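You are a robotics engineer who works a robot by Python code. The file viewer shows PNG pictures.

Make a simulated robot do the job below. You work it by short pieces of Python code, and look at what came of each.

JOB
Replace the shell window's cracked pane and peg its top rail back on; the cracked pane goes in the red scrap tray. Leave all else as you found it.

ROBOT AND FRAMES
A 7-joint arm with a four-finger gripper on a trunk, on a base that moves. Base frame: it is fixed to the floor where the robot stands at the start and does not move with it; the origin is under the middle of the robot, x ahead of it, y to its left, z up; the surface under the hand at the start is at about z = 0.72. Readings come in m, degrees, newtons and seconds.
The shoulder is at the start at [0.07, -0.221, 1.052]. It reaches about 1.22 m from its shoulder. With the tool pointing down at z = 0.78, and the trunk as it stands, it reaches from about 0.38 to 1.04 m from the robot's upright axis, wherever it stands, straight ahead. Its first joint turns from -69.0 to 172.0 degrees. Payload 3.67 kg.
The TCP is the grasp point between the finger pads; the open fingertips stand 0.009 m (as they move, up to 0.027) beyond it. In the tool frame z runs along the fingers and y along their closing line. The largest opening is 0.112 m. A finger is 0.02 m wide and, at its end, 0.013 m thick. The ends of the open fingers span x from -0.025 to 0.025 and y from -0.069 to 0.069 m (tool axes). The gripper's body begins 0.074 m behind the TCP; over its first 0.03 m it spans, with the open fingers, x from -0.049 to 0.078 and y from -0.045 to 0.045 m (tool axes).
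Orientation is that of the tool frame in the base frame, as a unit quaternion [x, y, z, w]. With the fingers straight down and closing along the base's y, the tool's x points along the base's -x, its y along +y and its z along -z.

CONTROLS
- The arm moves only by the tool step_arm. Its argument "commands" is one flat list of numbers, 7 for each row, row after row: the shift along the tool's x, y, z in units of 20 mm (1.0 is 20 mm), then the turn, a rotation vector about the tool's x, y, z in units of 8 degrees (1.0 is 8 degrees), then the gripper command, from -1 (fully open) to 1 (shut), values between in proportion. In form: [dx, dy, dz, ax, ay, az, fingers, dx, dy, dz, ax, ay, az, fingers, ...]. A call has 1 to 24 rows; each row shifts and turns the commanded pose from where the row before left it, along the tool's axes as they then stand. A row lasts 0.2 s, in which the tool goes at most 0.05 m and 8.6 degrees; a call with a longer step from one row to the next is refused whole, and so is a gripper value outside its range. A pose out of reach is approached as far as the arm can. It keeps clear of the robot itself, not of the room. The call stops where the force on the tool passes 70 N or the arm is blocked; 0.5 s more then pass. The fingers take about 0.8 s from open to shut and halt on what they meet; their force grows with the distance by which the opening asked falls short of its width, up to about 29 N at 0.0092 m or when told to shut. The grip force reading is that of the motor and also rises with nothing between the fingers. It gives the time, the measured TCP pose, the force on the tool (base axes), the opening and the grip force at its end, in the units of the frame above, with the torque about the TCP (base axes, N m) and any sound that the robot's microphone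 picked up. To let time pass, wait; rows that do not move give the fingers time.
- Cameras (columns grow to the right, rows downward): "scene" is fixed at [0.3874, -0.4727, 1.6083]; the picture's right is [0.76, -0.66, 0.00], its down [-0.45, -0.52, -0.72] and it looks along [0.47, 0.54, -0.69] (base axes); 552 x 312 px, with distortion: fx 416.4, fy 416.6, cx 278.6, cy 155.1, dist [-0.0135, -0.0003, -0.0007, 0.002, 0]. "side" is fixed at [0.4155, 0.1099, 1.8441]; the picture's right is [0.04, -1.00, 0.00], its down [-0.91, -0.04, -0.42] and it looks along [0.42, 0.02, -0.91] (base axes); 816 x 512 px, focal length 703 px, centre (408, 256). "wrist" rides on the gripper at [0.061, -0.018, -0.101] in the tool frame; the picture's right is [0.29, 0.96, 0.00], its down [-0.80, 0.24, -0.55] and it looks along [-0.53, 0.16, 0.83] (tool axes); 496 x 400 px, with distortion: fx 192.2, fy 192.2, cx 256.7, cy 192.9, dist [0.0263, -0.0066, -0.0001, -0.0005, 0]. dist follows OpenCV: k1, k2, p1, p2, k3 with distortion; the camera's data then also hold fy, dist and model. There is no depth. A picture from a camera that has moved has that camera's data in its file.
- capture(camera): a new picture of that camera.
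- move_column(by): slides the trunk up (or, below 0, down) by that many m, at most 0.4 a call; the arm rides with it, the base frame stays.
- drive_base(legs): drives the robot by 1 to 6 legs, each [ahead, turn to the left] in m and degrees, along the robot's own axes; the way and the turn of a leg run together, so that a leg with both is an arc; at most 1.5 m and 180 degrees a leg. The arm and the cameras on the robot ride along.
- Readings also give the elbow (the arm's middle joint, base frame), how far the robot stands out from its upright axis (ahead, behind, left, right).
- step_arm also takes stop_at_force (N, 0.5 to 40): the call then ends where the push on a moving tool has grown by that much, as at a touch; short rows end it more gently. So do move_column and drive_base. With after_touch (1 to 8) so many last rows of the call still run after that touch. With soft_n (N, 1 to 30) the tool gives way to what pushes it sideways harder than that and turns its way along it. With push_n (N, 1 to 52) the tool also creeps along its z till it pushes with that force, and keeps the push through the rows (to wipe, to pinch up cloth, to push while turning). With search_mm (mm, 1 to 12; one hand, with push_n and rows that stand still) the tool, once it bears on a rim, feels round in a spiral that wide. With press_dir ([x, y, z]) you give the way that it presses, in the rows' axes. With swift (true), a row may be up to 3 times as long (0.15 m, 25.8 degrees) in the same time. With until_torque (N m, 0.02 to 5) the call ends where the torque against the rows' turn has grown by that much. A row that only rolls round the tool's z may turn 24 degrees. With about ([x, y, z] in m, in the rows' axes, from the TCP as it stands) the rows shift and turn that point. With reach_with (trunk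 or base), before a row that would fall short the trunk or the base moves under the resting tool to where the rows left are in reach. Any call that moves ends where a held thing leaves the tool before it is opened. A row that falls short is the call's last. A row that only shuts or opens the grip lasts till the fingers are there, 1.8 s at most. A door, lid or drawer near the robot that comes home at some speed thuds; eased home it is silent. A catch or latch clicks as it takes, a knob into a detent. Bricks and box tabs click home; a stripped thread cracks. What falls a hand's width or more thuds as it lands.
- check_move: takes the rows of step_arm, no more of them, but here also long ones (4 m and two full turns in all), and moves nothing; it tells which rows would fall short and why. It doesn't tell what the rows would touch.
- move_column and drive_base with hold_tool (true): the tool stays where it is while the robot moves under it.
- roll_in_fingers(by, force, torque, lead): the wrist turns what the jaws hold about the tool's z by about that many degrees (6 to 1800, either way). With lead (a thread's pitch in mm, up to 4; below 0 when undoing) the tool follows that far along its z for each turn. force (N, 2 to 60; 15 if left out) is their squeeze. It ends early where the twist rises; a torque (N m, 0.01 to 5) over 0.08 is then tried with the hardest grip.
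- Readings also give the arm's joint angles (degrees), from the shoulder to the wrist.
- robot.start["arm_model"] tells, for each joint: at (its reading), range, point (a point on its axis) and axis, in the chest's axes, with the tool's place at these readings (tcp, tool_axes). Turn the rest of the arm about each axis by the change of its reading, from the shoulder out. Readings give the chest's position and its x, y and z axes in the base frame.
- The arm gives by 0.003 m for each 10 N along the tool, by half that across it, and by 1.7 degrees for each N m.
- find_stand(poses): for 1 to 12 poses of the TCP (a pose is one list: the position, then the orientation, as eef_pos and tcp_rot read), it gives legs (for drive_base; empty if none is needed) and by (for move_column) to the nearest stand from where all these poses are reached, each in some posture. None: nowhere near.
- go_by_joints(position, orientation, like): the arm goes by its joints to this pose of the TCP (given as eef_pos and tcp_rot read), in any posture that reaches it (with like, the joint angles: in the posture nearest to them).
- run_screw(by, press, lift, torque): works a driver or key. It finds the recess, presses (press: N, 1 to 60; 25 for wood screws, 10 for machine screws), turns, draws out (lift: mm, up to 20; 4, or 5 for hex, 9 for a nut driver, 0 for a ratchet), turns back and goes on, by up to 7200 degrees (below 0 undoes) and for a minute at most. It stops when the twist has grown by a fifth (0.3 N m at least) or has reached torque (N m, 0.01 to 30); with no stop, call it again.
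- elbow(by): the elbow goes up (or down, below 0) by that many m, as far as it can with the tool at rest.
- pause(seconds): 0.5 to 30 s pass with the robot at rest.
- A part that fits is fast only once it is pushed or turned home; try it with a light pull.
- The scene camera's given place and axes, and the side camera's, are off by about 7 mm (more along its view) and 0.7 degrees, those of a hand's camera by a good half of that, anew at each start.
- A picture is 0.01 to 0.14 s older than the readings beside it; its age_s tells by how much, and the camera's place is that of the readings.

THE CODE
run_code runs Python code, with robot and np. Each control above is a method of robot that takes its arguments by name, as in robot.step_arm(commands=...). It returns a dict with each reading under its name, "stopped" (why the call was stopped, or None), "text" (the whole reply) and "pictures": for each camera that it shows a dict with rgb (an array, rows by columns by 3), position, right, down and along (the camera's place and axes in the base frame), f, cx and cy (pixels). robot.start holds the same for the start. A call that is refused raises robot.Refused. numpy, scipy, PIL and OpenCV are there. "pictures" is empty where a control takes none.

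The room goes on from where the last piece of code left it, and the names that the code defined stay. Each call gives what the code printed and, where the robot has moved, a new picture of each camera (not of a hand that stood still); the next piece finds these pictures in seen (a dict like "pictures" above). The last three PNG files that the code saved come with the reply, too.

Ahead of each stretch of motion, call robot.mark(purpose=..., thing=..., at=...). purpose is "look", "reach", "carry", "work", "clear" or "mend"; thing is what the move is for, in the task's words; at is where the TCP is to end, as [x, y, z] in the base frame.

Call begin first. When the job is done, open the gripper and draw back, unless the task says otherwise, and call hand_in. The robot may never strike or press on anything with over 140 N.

Request:
begin()

```text
The code runs in /workdir/runs/start0.
t: 0.0
eef_pos: [0.5587, 0.1066, 1.1521]
tcp_rot: [0.0, 1.0, 0.0, 0.0]
wrist_force: [-0.6, -0.3, 0.2]
moment: [0.01, 0.0, 0.0]
gripper_width: 0.112
finger_force: 0.1
joint angles: [167.9, -3.4, 36.5, 104.4, -5.0, -63.9, 38.6]
elbow: [0.2072, -0.1671, 1.5515]
trunk travel left (down, up): [-0.5, 0.34]
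robot x, y, heading: [-0.0009, -0.0017, 0.2]
stands out: [0.625, 0.28, 0.3, 0.3]
chest position: [-0.0001, -0.0007, 1.053]
chest axes: [[1.0, 0.0, -0.0001], [0.0, 1.0, 0.0001], [0.0001, -0.0001, 1.0]]
at 0 s; pictures: scene, wrist, side
```

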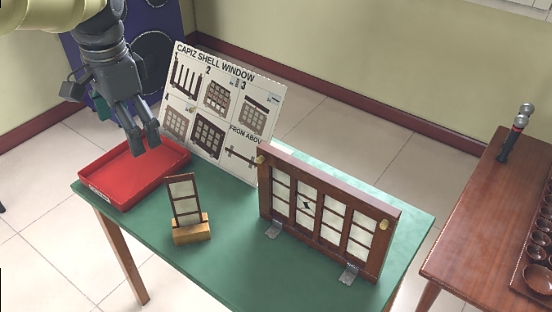

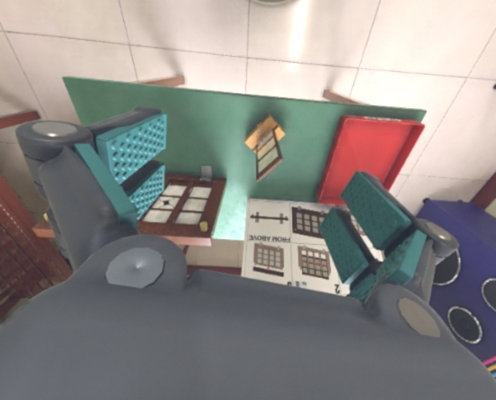

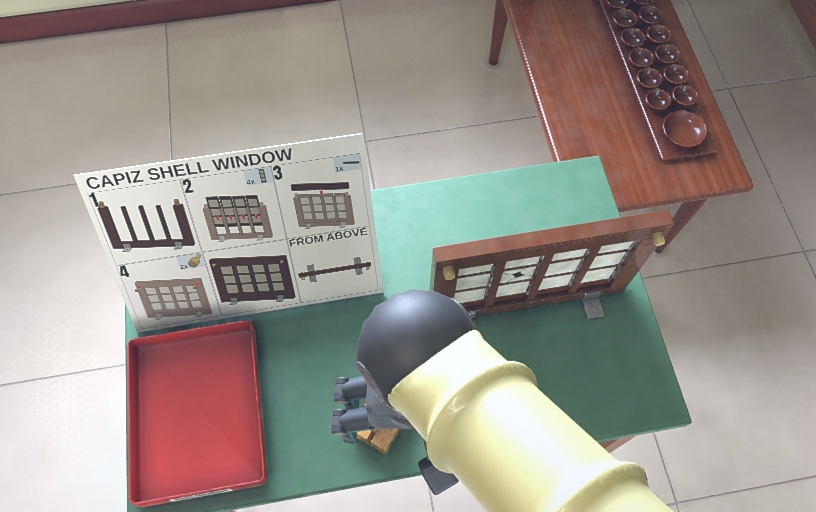

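```python
from PIL import Image
import cv2, os
print(robot.start.keys())
P=robot.start['pictures']
for k,v in P.items():
    print(k,{a:(b if a!='rgb' else b.shape) for a,b in v.items()})
print(robot.start['arm_model'])
def crop(img,x0,y0,x1,y1,s,name):
    im=Image.fromarray(img[y0:y1,x0:x1]).resize(((x1-x0)*s,(y1-y0)*s),Image.BICUBIC); im.save(name)
crop(P['side']['rgb'],60,120,400,350,4,'a.png')
crop(P['side']['rgb'],410,190,700,340,5,'b.png')
crop(P['scene']['rgb'],150,120,420,300,5,'c.png')
```

```text
dict_keys(['stopped', 'text', 't', 'eef_pos', 'tcp_rot', 'wrist_force', 'moment', 'gripper_width', 'finger_force', 'joint angles', 'elbow', 'trunk travel left (down, up)', 'robot x, y, heading', 'stands out', 'chest position', 'chest axes', 'pictures', 'arm_model'])
scene {'position': array([ 0.3874, -0.4727,  1.6083]), 'right': array([ 0.7554, -0.6553,  0.    ]), 'down': array([-0.4541, -0.5235, -0.7209]), 'along': array([ 0.4724,  0.5445, -0.6931]), 'f': 416.4, 'cx': 278.6, 'cy': 155.1, 'fy': 416.6, 'dist': array([-0.0135, -0.0003, -0.0007,  0.002 ,  0.    ]), 'model': 'radial', 'age_s': 0.049, 'rgb': (312, 552, 3)}
wrist {'position': array([0.4996, 0.0885, 1.2535]), 'right': array([-2.890e-01,  9.573e-01,  4.000e-04]), 'down': array([0.7973, 0.2405, 0.5537]), 'along': array([ 0.53  ,  0.1604, -0.8327]), 'f': 192.2, 'cx': 256.7, 'cy': 192.9, 'fy': 192.2, 'dist': array([ 0.0263, -0.0066, -0.0001, -0.0005,  0.    ]), 'model': 'radial', 'age_s': 0.031, 'rgb': (400, 496, 3)}
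side {'position': array([0.4155, 0.1099, 1.8441]), 'right': array([ 0.0393, -0.9992,  0.    ]), 'down': array([-0.9057, -0.0356, -0.4224]), 'along': array([ 0.4221,  0.0166, -0.9064]), 'f': 703.4, 'cx': 408.0, 'cy': 256.0, 'age_s': 0.043, 'rgb': (512, 816, 3)}
{'at': [167.93, -3.42, 36.5, 104.45, -4.95, -63.89, 38.57], 'range': [[-66.0, 170.0], [-23.0, 147.0], [-147.0, 147.0], [2.0, 144.0], [-164.0, 164.0], [-115.0, 115.0], [-172.0, 172.0]], 'point': [[0.0699, -0.136, 0.0001], [0.0699, -0.2213, 0.0001], [0.1024, -0.212, 0.1524], [0.2068, -0.1685, 0.5003], [0.3292, -0.075, 0.4655], [0.5583, 0.1078, 0.3219], [0.5583, 0.1078, 0.2669]], 'axis': [[0.0, -1.0, 0.0001], [0.9779, 0.0, -0.209], [0.2086, 0.0598, 0.9762], [-0.5917, 0.8025, 0.0773], [0.702, 0.56, -0.4399], [0.6237, -0.7817, 0.0002], [0.0004, 0.0, -1.0]], 'slides': [False, False, False, False, False, False, False], 'tcp': [0.5584, 0.1078, 0.1004], 'tool_axes': [[-1.0, -0.0003, -0.0004], [-0.0003, 1.0, 0.0], [0.0004, 0.0, -1.0]]}
at 0 s; pictures: a.png, b.png, c.png
```

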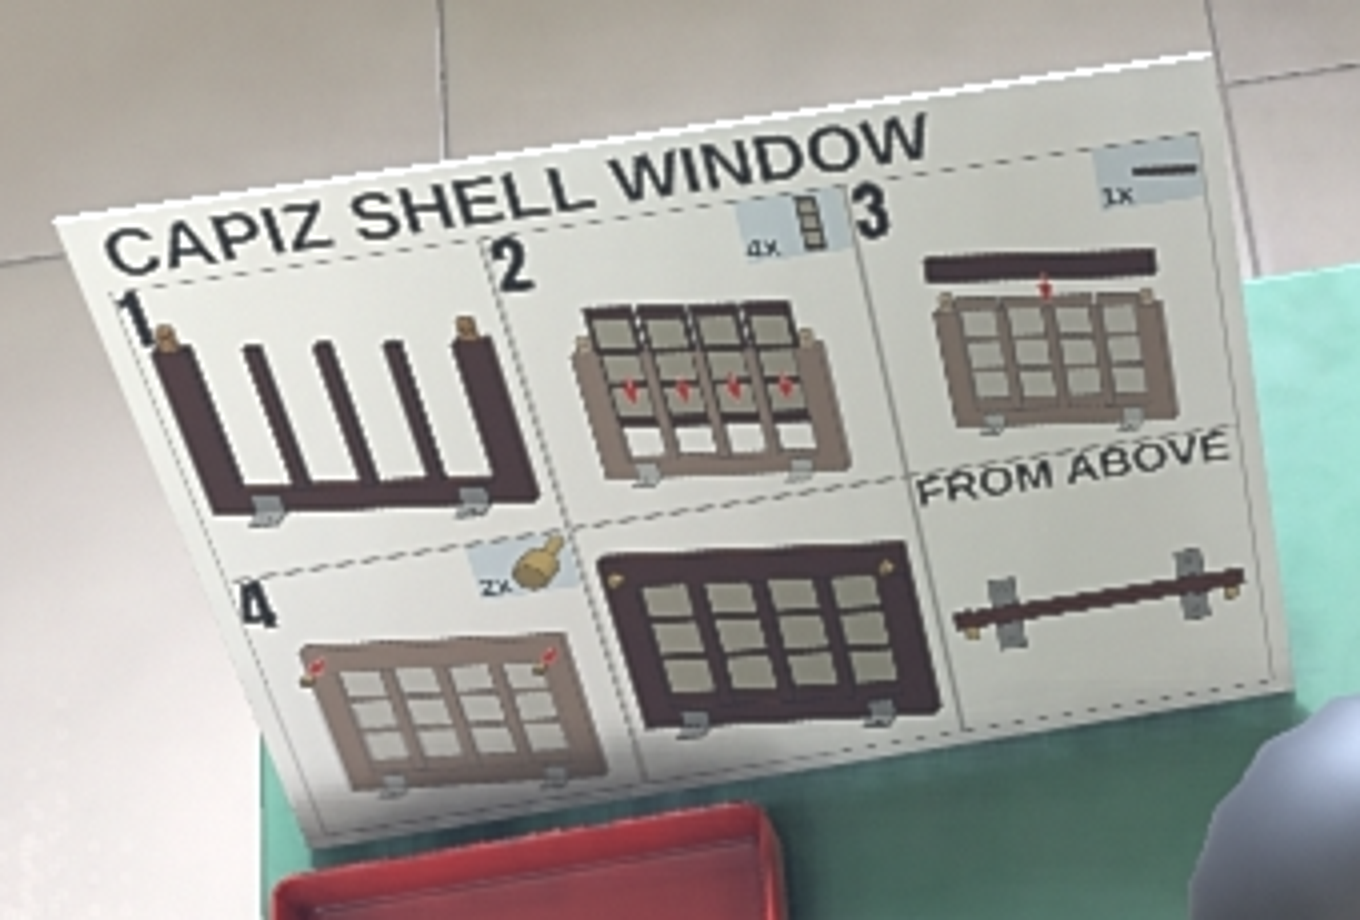

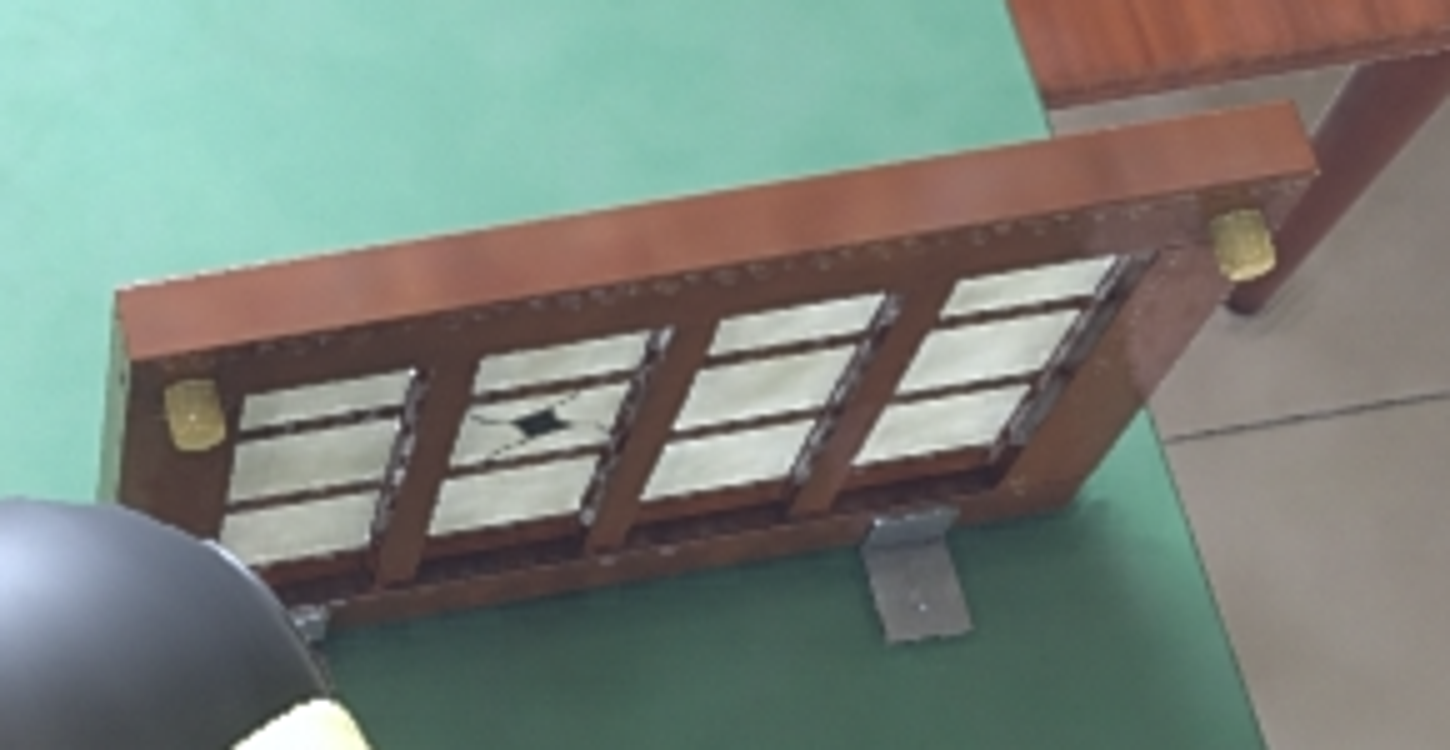

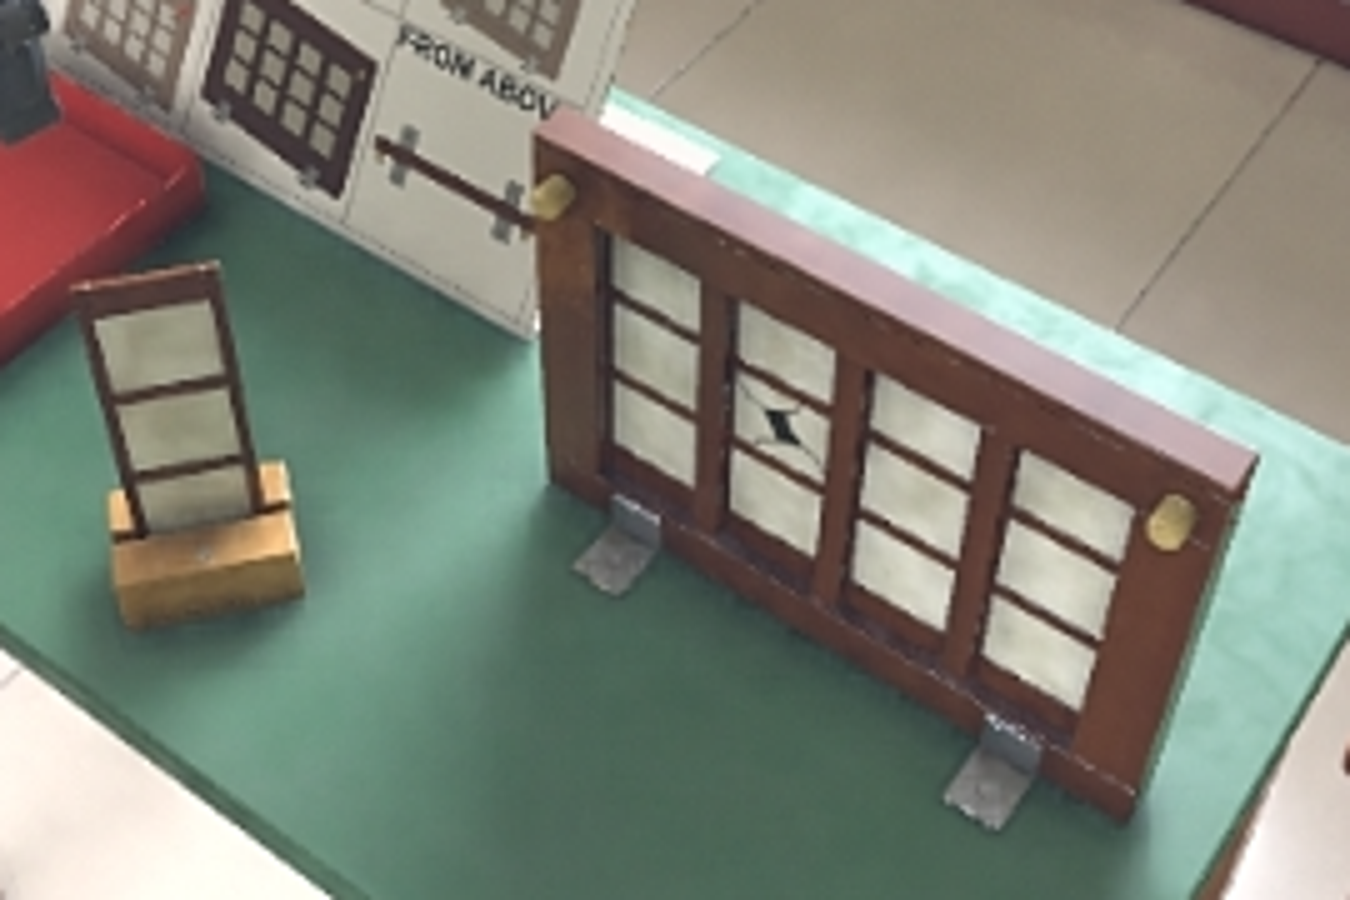

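```python
from scipy.spatial.transform import Rotation as Rot
from scipy.optimize import least_squares
np.set_printoptions(precision=4,suppress=True,linewidth=160)
def cap(cam,n=1):
    ims=[]
    for i in range(n):
        r=robot.capture(camera=cam); p=r['pictures'][cam]; ims.append(p['rgb'].astype(float))
    p=dict(p); p['rgb']=np.clip(np.mean(ims,0)+.5,0,255).astype(np.uint8); p['rgbf']=np.mean(ims,0)
    return p
def KD(c):
    K=np.array([[c['f'],0,c['cx']],[0,c.get('fy',c['f']),c['cy']],[0,0,1.]])
    return K,np.array(c.get('dist',np.zeros(5)),float)
def CR(c):
    R=np.array([c['right'],c['down'],c['along']],float)
    U,S,Vt=np.linalg.svd(R); return U@Vt
def proj(c,X):
    X=np.atleast_2d(np.array(X,float)); K,D=KD(c)
    Y=(X-c['position'])@CR(c).T
    return cv2.projectPoints(Y,np.zeros(3),np.zeros(3),K,D)[0].reshape(-1,2)
def ray(c,uv):
    K,D=KD(c)
    n=cv2.undistortPoints(np.array(uv,float).reshape(1,1,2),K,D).ravel()
    d=CR(c).T@np.array([n[0],n[1],1.]); return np.array(c['position']),d/np.linalg.norm(d)
def onz(c,uv,z):
    o,d=ray(c,uv); return o+d*(z-o[2])/d[2]
def onplane(c,uv,p0,n):
    o,d=ray(c,uv); return o+d*((np.array(p0)-o)@n)/(d@n)
def tri(*obs):
    A=np.zeros((3,3));b=np.zeros(3);rs=[]
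    for c,uv in obs:
        o,d=ray(c,uv);M=np.eye(3)-np.outer(d,d);A+=M;b+=M@o;rs.append((M,o))
    X=np.linalg.solve(A,b); return X,[round(float(np.linalg.norm(M@(X-o))),4) for M,o in rs]
def zoom(c,x0,y0,x1,y1,s,name,pts=None,grid=10,lines=None,gamma=1.0):
    img=c['rgb'] if isinstance(c,dict) else c
    x0=max(0,x0);y0=max(0,y0);x1=min(img.shape[1],x1);y1=min(img.shape[0],y1)
    a=img[y0:y1,x0:x1]
    if gamma!=1: a=(255*(a/255.)**gamma).astype(np.uint8)
    im=cv2.resize(a,None,fx=s,fy=s,interpolation=cv2.INTER_CUBIC)
    im=np.ascontiguousarray(im)
    T=lambda u,v:(int(round((u-x0+.5)*s)),int(round((v-y0+.5)*s)))
    if grid:
        for u in range((x0//grid+1)*grid,x1,grid):
            p=T(u,y0);cv2.line(im,(p[0],0),(p[0],8),(255,255,0),1);cv2.putText(im,str(u),(p[0]-12,20),0,.4,(255,255,0),1)
        for v in range((y0//grid+1)*grid,y1,grid):
            p=T(x0,v);cv2.line(im,(0,p[1]),(8,p[1]),(255,255,0),1);cv2.putText(im,str(v),(10,p[1]+4),0,.4,(255,255,0),1)
    if pts is not None:
        for u,v in pts: cv2.circle(im,T(u,v),2,(255,0,255),-1)
    if lines is not None:
        for a_,b_ in lines: cv2.line(im,T(*a_),T(*b_),(0,255,255),1,cv2.LINE_AA)
    Image.fromarray(im).save(name)
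S0=cap('side',6);C0=cap('scene',6);W0=cap('wrist',6)
zoom(S0,420,200,690,330,6,'a.png',gamma=.8)
zoom(C0,245,130,415,300,7,'b.png',gamma=.8)
zoom(W0,130,100,310,260,7,'c.png',gamma=.8)
```

```text
at 0 s; pictures: a.png, b.png, c.png
```

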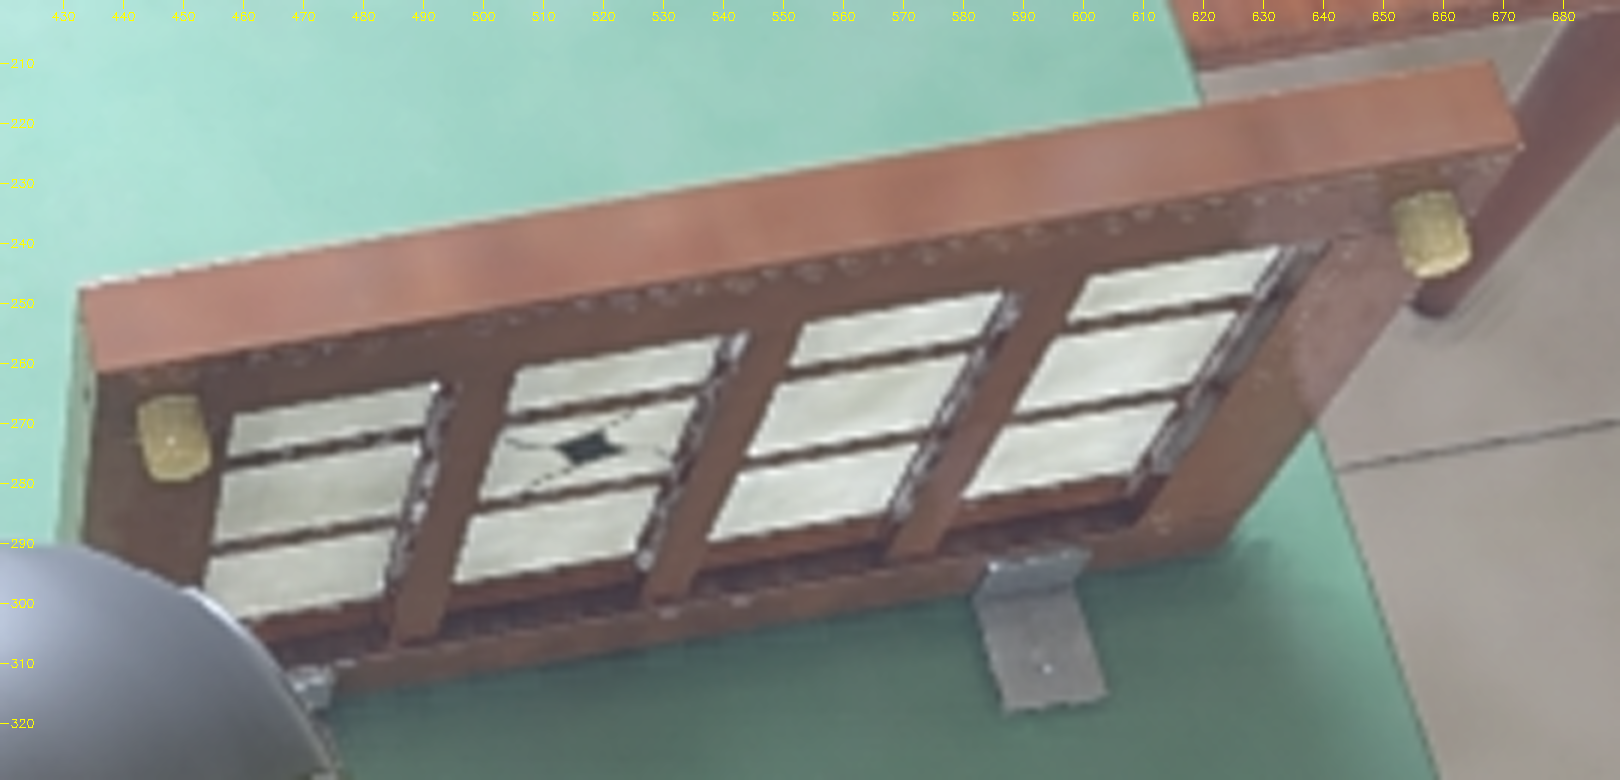

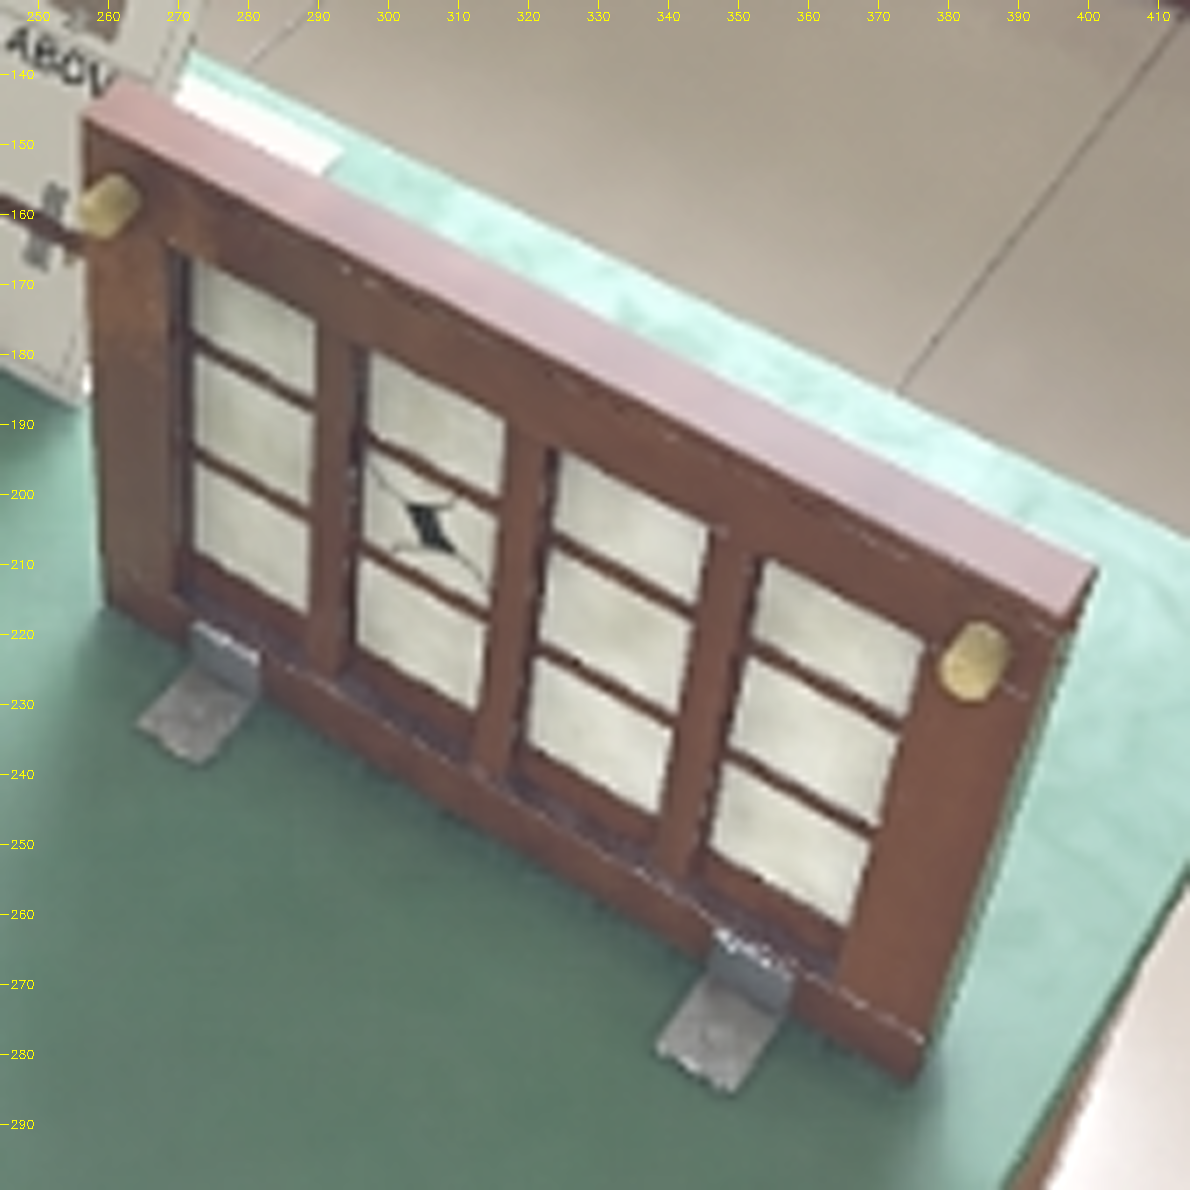

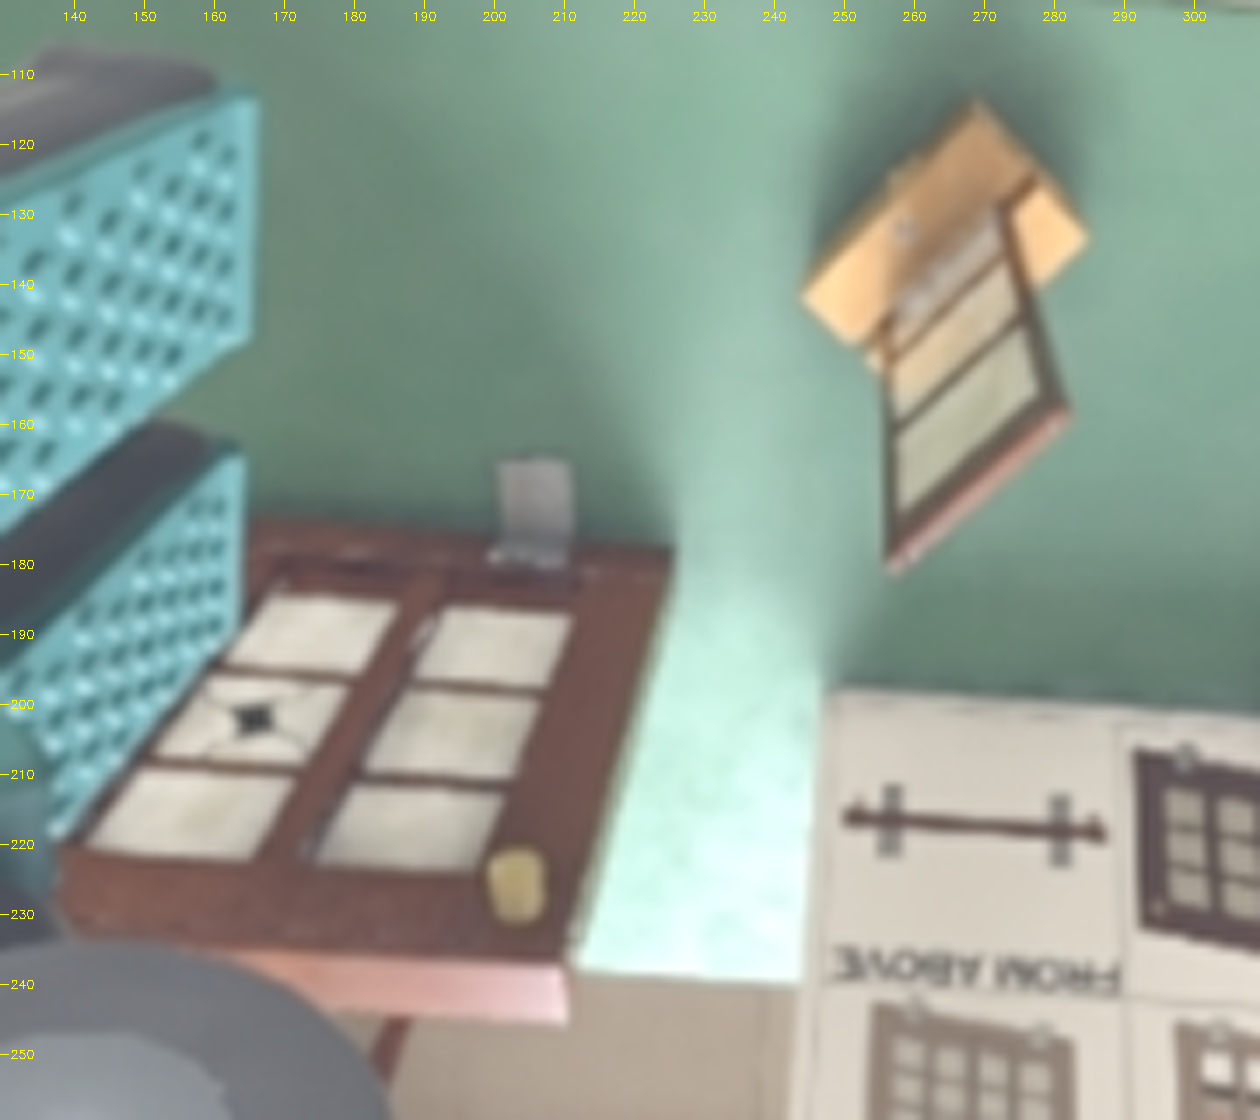

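```python
s_=lambda X,Y:(420+X/6-.5,200+Y/6-.5)
c_=lambda X,Y:(245+X/7-.5,130+Y/7-.5)
w_=lambda X,Y:(130+X/7-.5,100+Y/7-.5)
obs={
'TFL':[(S0,s_(97,373)),(C0,c_(83,116)),(W0,w_(563,965))],
'TBL':[(S0,s_(79,289)),(C0,c_(120,80)),(W0,w_(568,1024))],
'TBR':[(S0,s_(1490,60)),(C0,c_(1098,568))],
'TFR':[(S0,s_(1522,146)),(C0,c_(1064,618))],
'BFR':[(S0,s_(1226,549)),(C0,c_(912,1085))],
'BFL':[(C0,c_(105,603)),(W0,w_(676,548))],
'crack':[(S0,s_(588,447)),(C0,c_(431,528)),(W0,w_(254,718))],
'pegL':[(S0,s_(173,438)),(C0,c_(108,205)),(W0,w_(517,886))],
'pegR':[(S0,s_(1432,233)),(C0,c_(974,661))],
'brR1':[(S0,s_(1004,712)),(C0,c_(655,1048))],
'brR2':[(S0,s_(1108,697)),(C0,c_(730,1094))],
}
for k,o in obs.items(): print(k,*tri(*o))
zoom(C0,155,165,225,255,12,'a.png',gamma=.8)
zoom(S0,320,360,450,470,8,'b.png',gamma=.8)
zoom(C0,0,100,280,312,5,'c.png',gamma=.8)
```

```text
TFL [0.8099 0.0851 0.9718] [0.0052, 0.0061, 0.0036]
TBL [0.8297 0.0899 0.9743] [0.005, 0.0073, 0.004]
TBR [ 0.9124 -0.2414  0.9595] [0.0028, 0.0028]
TFR [ 0.8897 -0.2463  0.9601] [0.0022, 0.0022]
BFR [ 0.8888 -0.2467  0.7064] [0.0038, 0.0038]
BFL [0.8038 0.0812 0.7252] [0.0047, 0.0047]
crack [ 0.8481 -0.0453  0.8523] [0.0065, 0.0058, 0.0044]
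pegL [0.8042 0.0661 0.9497] [0.0055, 0.0065, 0.0041]
pegR [ 0.8768 -0.231   0.937 ] [0.003, 0.003]
brR1 [ 0.8357 -0.1794  0.7038] [0.0049, 0.0049]
brR2 [ 0.8406 -0.2087  0.7066] [0.0047, 0.0047]
at 0 s; pictures: a.png, b.png, c.png
```

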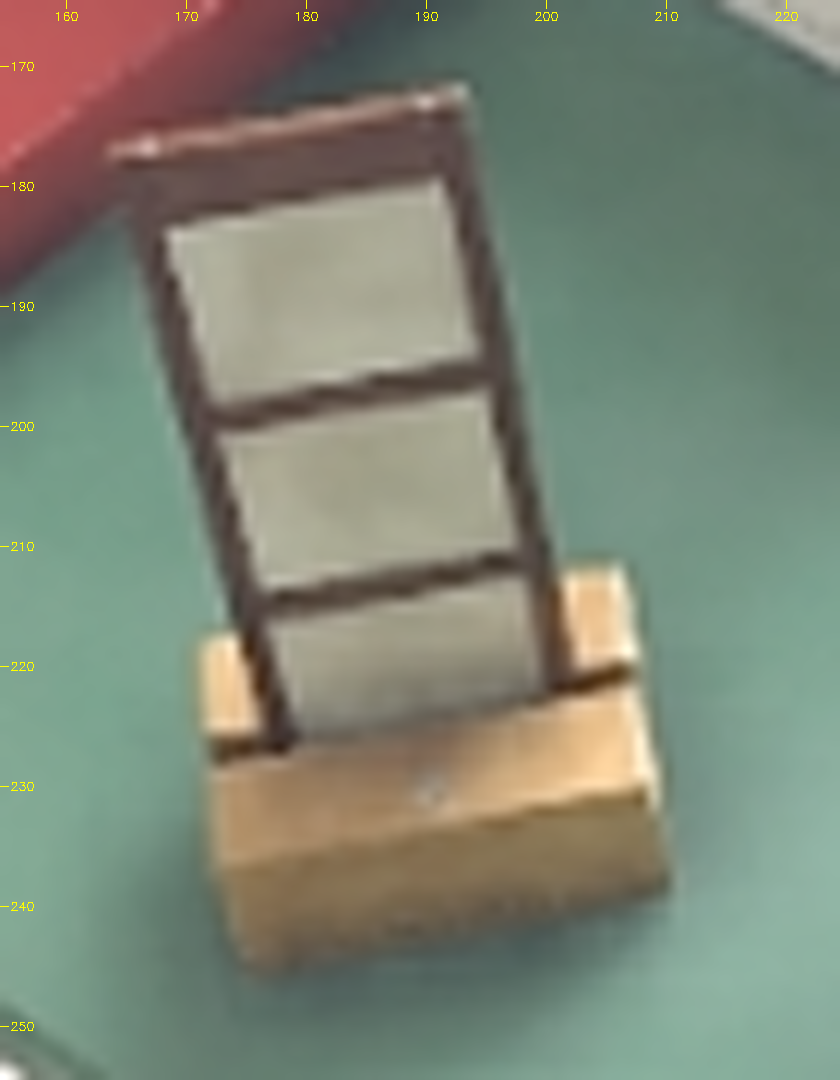

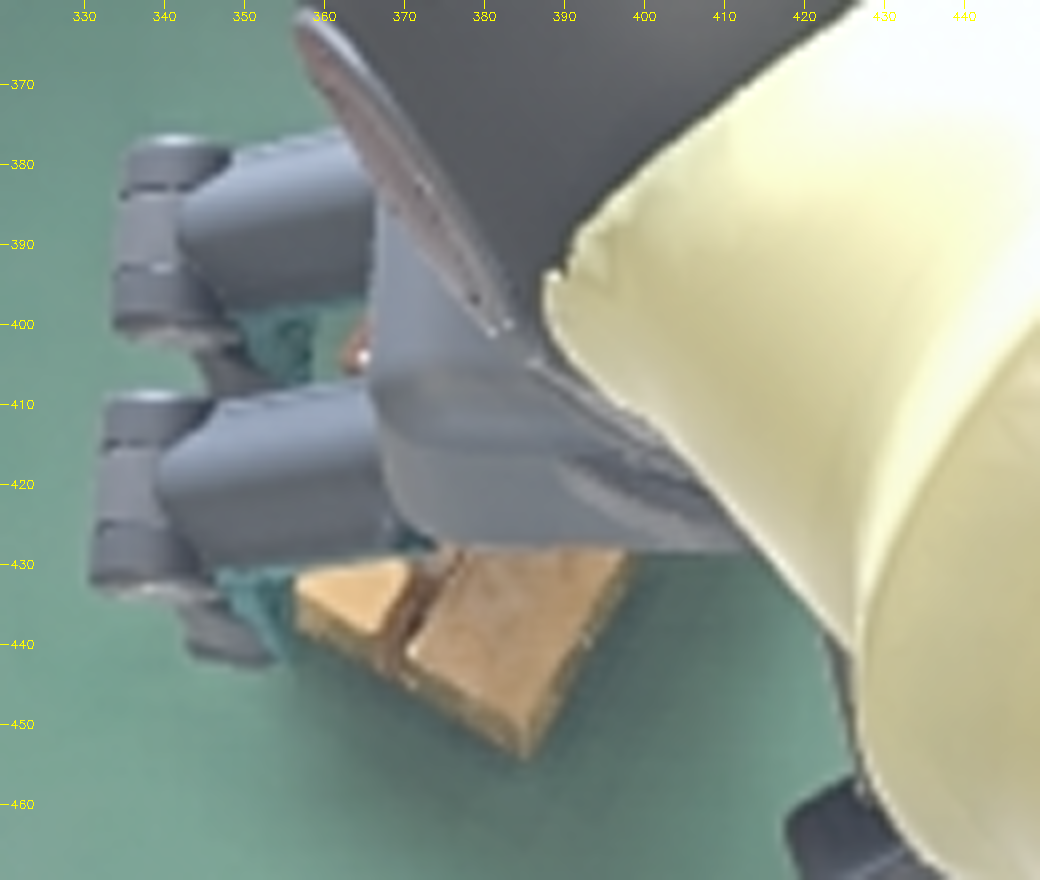

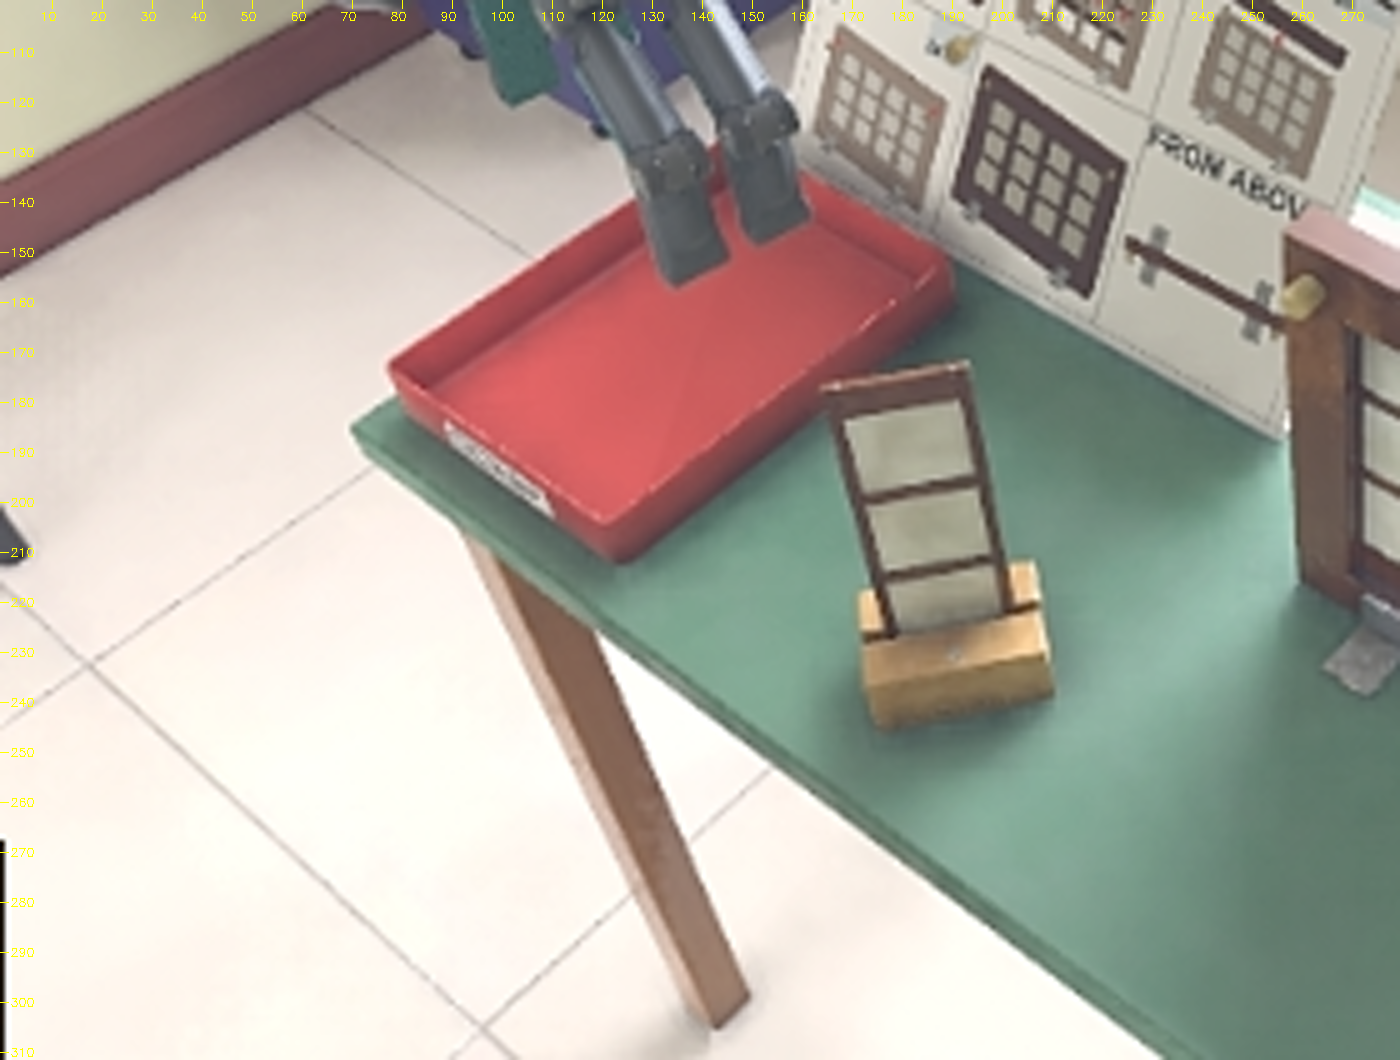

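```python
for nm,uv in dict(FR=(691,423),BR=(598,156),Fmid=(245,505),Bmid=(375,190),L=(126,330)).items(): print('table',nm,onz(S0,uv,0.72))
for nm,uv in dict(a=(128,340),b=(253,321),c=(268,485),d=(134,505)).items(): print('tray',nm,onz(S0,uv,0.755))
for nm,uv in dict(a=(143,331),b=(383,293)).items(): print('card',nm,onz(S0,uv,0.72))
k_=lambda X,Y:(155+X/12-.5,165+Y/12-.5)
print('spare TL',*tri((C0,k_(108,152)),(W0,w_(1071,411))))
print('spare TR',*tri((C0,k_(466,90)),(W0,w_(890,572))))
print('card top',*tri((S0,(74,174.5)),(C0,(169,36))),*tri((S0,(362,134)),(C0,(287,86))))
zoom(W0,0,90,200,260,7,'a.png',gamma=.8)
zoom(W0,300,150,480,320,7,'b.png',gamma=.7)
zoom(S0,432,255,464,287,24,'c.png',gamma=.8)
```

```text
table FR [ 0.6644 -0.3299  0.72  ]
table BR [ 1.1612 -0.2198  0.72  ]
table Fmid [0.5138 0.3607 0.72  ]
table Bmid [1.0707 0.1966 0.72  ]
table L [0.7832 0.5987 0.72  ]
tray a [0.755  0.5767 0.755 ]
tray b [0.7953 0.3789 0.755 ]
tray c [0.5401 0.3226 0.755 ]
tray d [0.5044 0.5155 0.755 ]
card a [0.7826 0.5698 0.72  ]
card b [0.8671 0.1707 0.72  ]
spare TL [0.6123 0.1712 0.9362] [0.0052, 0.0052]
spare TR [0.6697 0.1403 0.9382] [0.0046, 0.0046]
card top [0.8907 0.5855 1.019 ] [0.0123, 0.0123] [1.0058 0.2017 0.984 ] [0.0042, 0.0042]
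at 0 s; pictures: a.png, b.png, c.png
```

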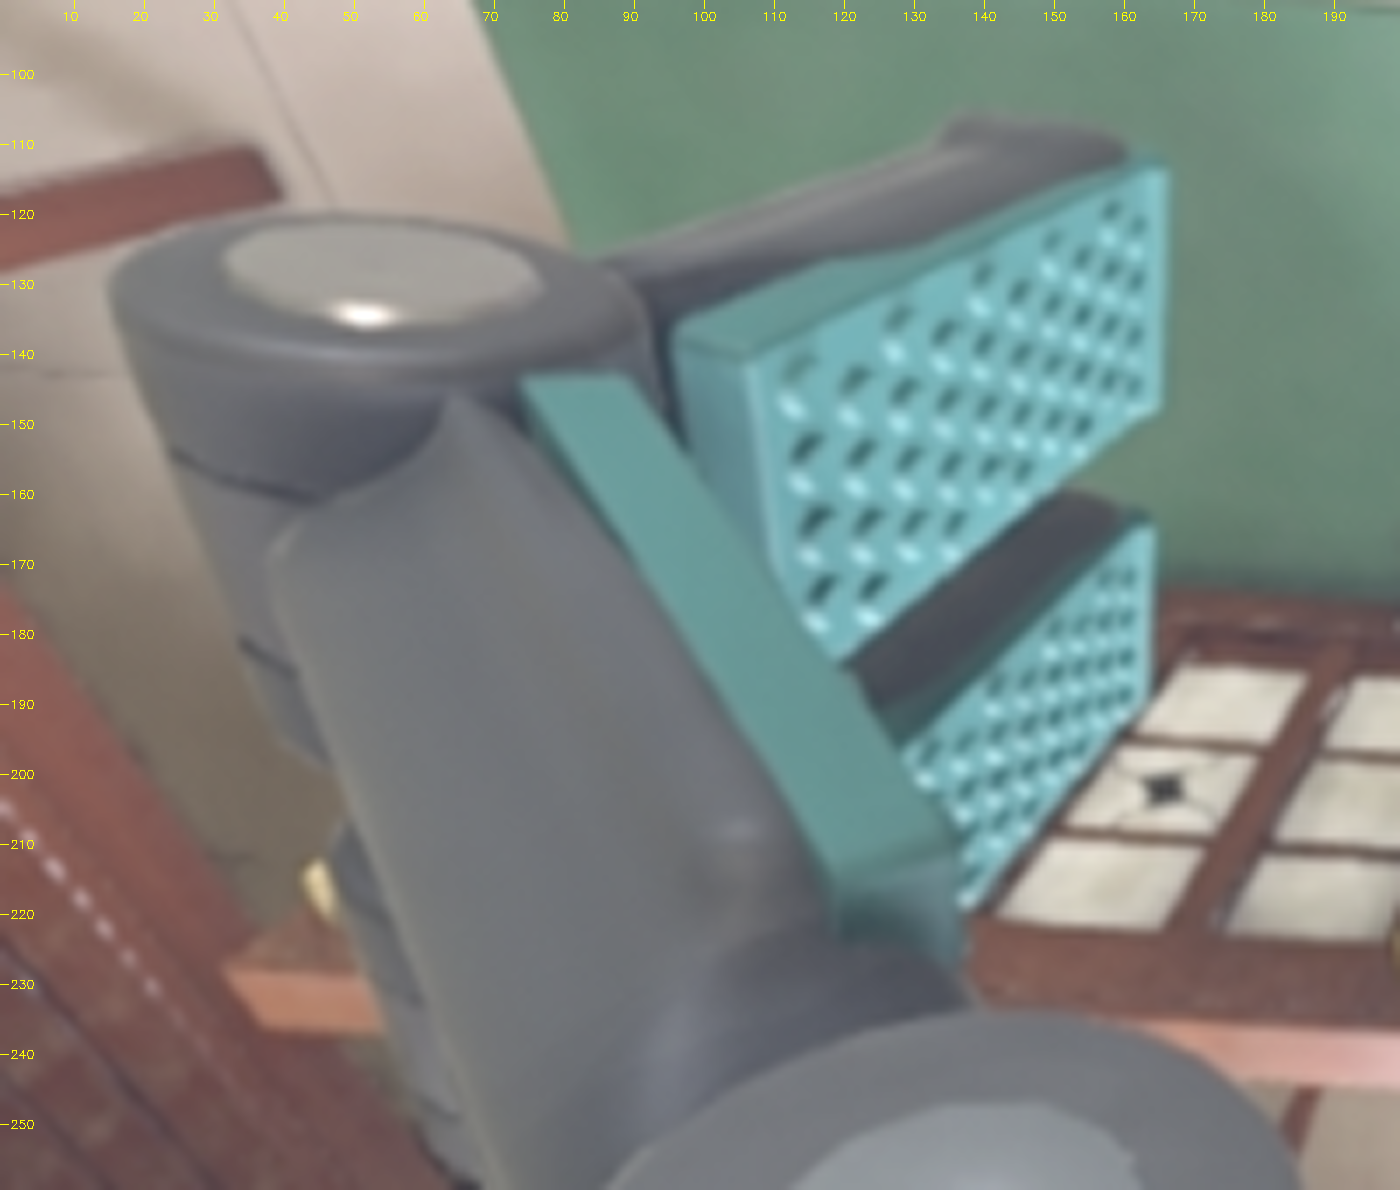

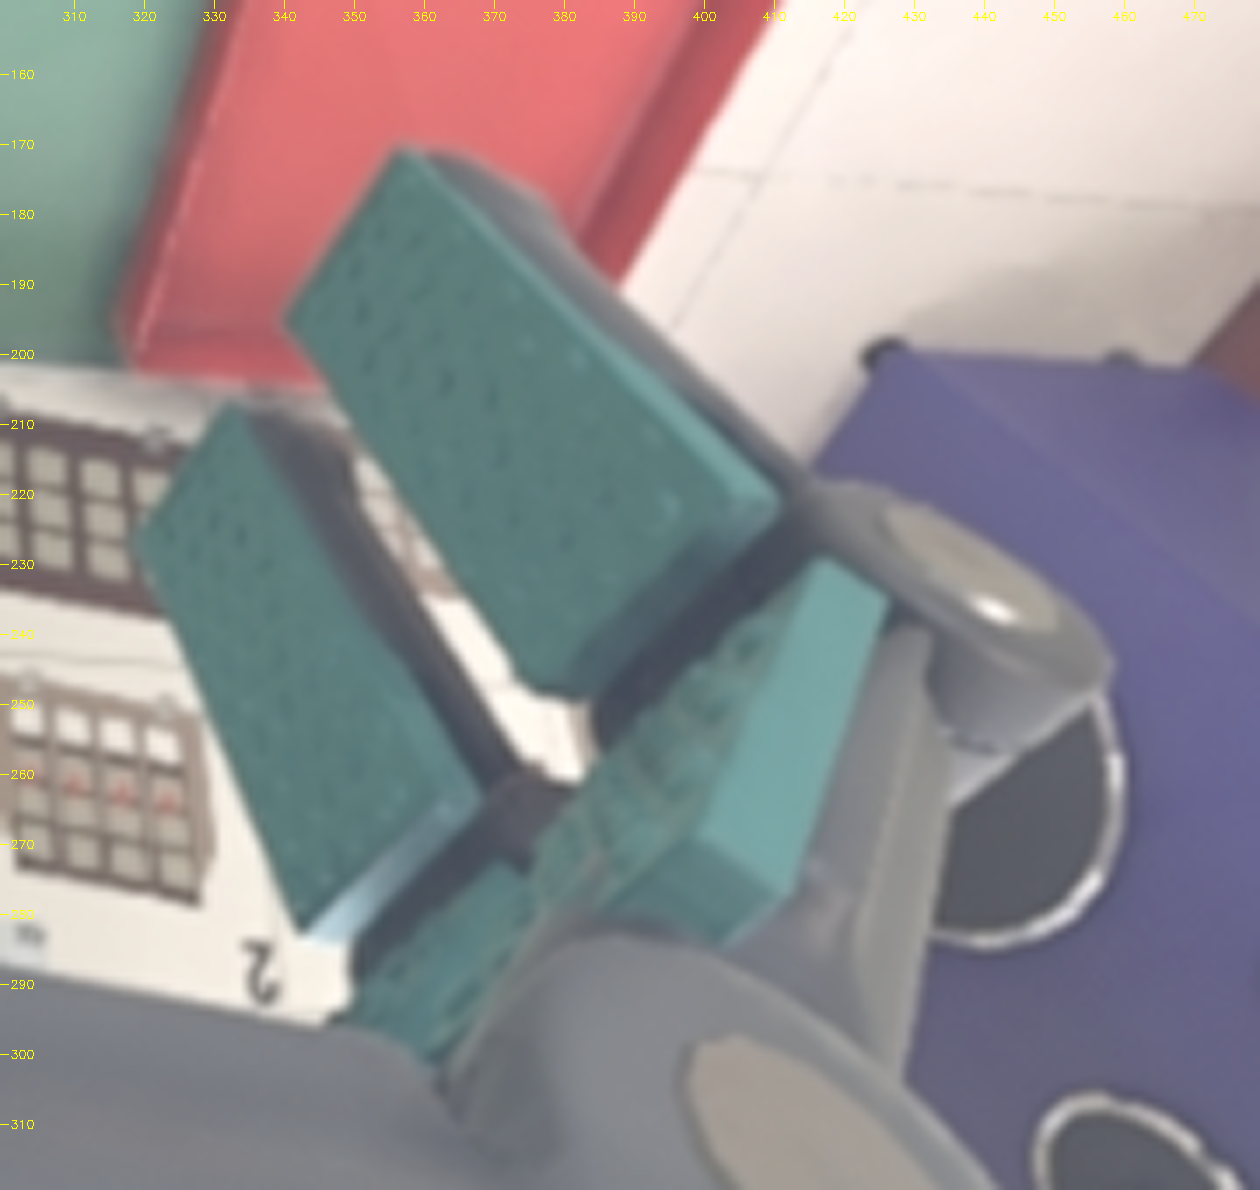

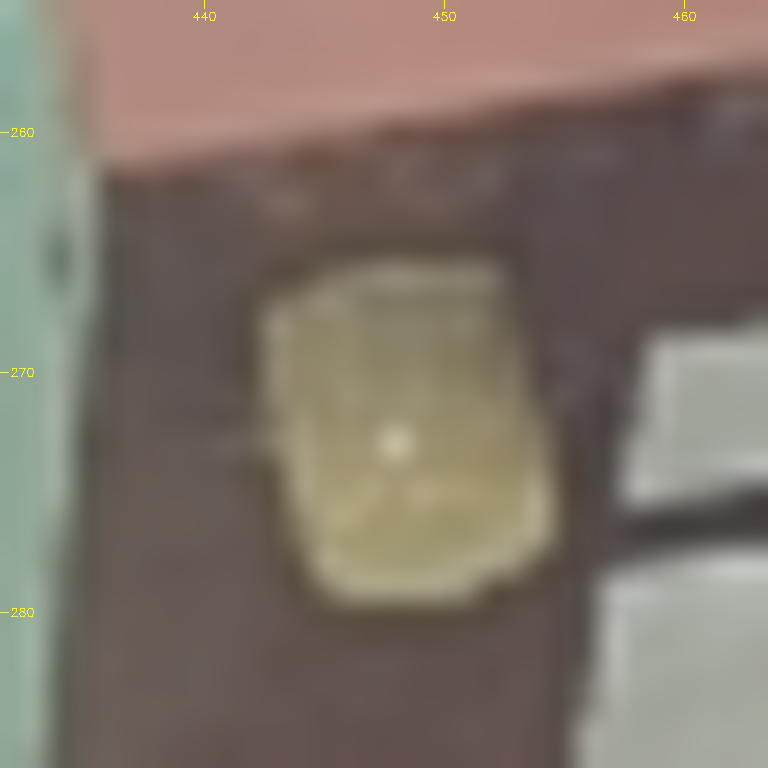

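```python
def pose_of(r): return np.array(r['eef_pos'],float),Rot.from_quat(r['tcp_rot']).as_matrix()
p0,R0=pose_of(robot.start)
print(robot.start['eef_pos'],robot.start['tcp_rot'])
camT_p=R0.T@(W0['position']-p0); camT_R=CR(W0)@R0
print(camT_p,camT_R)
def camtool(x):
    c=dict(W0); R=Rot.from_rotvec(x[3:6]).as_matrix()@camT_R
    c['position']=camT_p+x[:3]; c['right'],c['down'],c['along']=R; return c
a_=lambda X,Y:(0+X/7-.5,90+Y/7-.5); b_=lambda X,Y:(300+X/7-.5,150+Y/7-.5)
tipuv=np.array([a_(1168,170),a_(1162,410),a_(1155,525),a_(1150,690),b_(398,146),b_(283,322),b_(232,403),b_(133,540)])
tipX=np.array([[x,y,0.009] for y in(-.056,.056) for x in(.025,.005,-.005,-.025)])
c=camtool(np.zeros(6))
print(proj(c,tipX)-tipuv)
for uv,X in zip(tipuv,tipX): print(onplane(c,uv,X,np.array([0,1.,0])))
f=lambda x:np.r_[(proj(camtool(x),tipX)-tipuv).ravel()/.5,x[:3]/.003,x[3:]/np.radians(.4)]
s=least_squares(f,np.zeros(6)); print(s.x[:3],np.degrees(s.x[3:]),s.fun)
```

```text
[0.5587, 0.1066, 1.1521] [0.0, 1.0, 0.0, 0.0]
[ 0.0591 -0.0181 -0.1014] [[ 0.289   0.9573 -0.0004]
 [-0.7972  0.2405 -0.5537]
 [-0.53    0.1604  0.8327]]
[[ 4.0978 -1.2647]
 [ 3.3614 -0.9918]
 [ 3.6349 -2.4977]
 [ 3.0143  0.0892]
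 [-2.8494 -3.0437]
 [-2.7683 -2.865 ]
 [-2.6678 -3.2676]
 [-1.3025 -2.9119]]
[ 0.0255 -0.056   0.0033]
[ 0.0064 -0.056   0.0038]
[-0.0039 -0.056   0.0033]
[-0.0214 -0.056   0.0037]
[0.025  0.056  0.0048]
[0.0056 0.056  0.0046]
[-0.0043  0.056   0.0043]
[-0.0248  0.056   0.0056]
[0.0005 0.0013 0.0047] [0.4415 0.5078 0.2977] [ 0.4369 -2.0074 -0.0655  0.5654  0.9023 -1.7916  0.4025  4.2161  0.6514 -1.0893 -1.0508  0.2706 -1.5712 -0.2354  0.0216  0.7977  0.1829  0.445   1.5589
  1.1038  1.2695  0.7442]
at 0 s; pictures: none, as the robot has not moved
```

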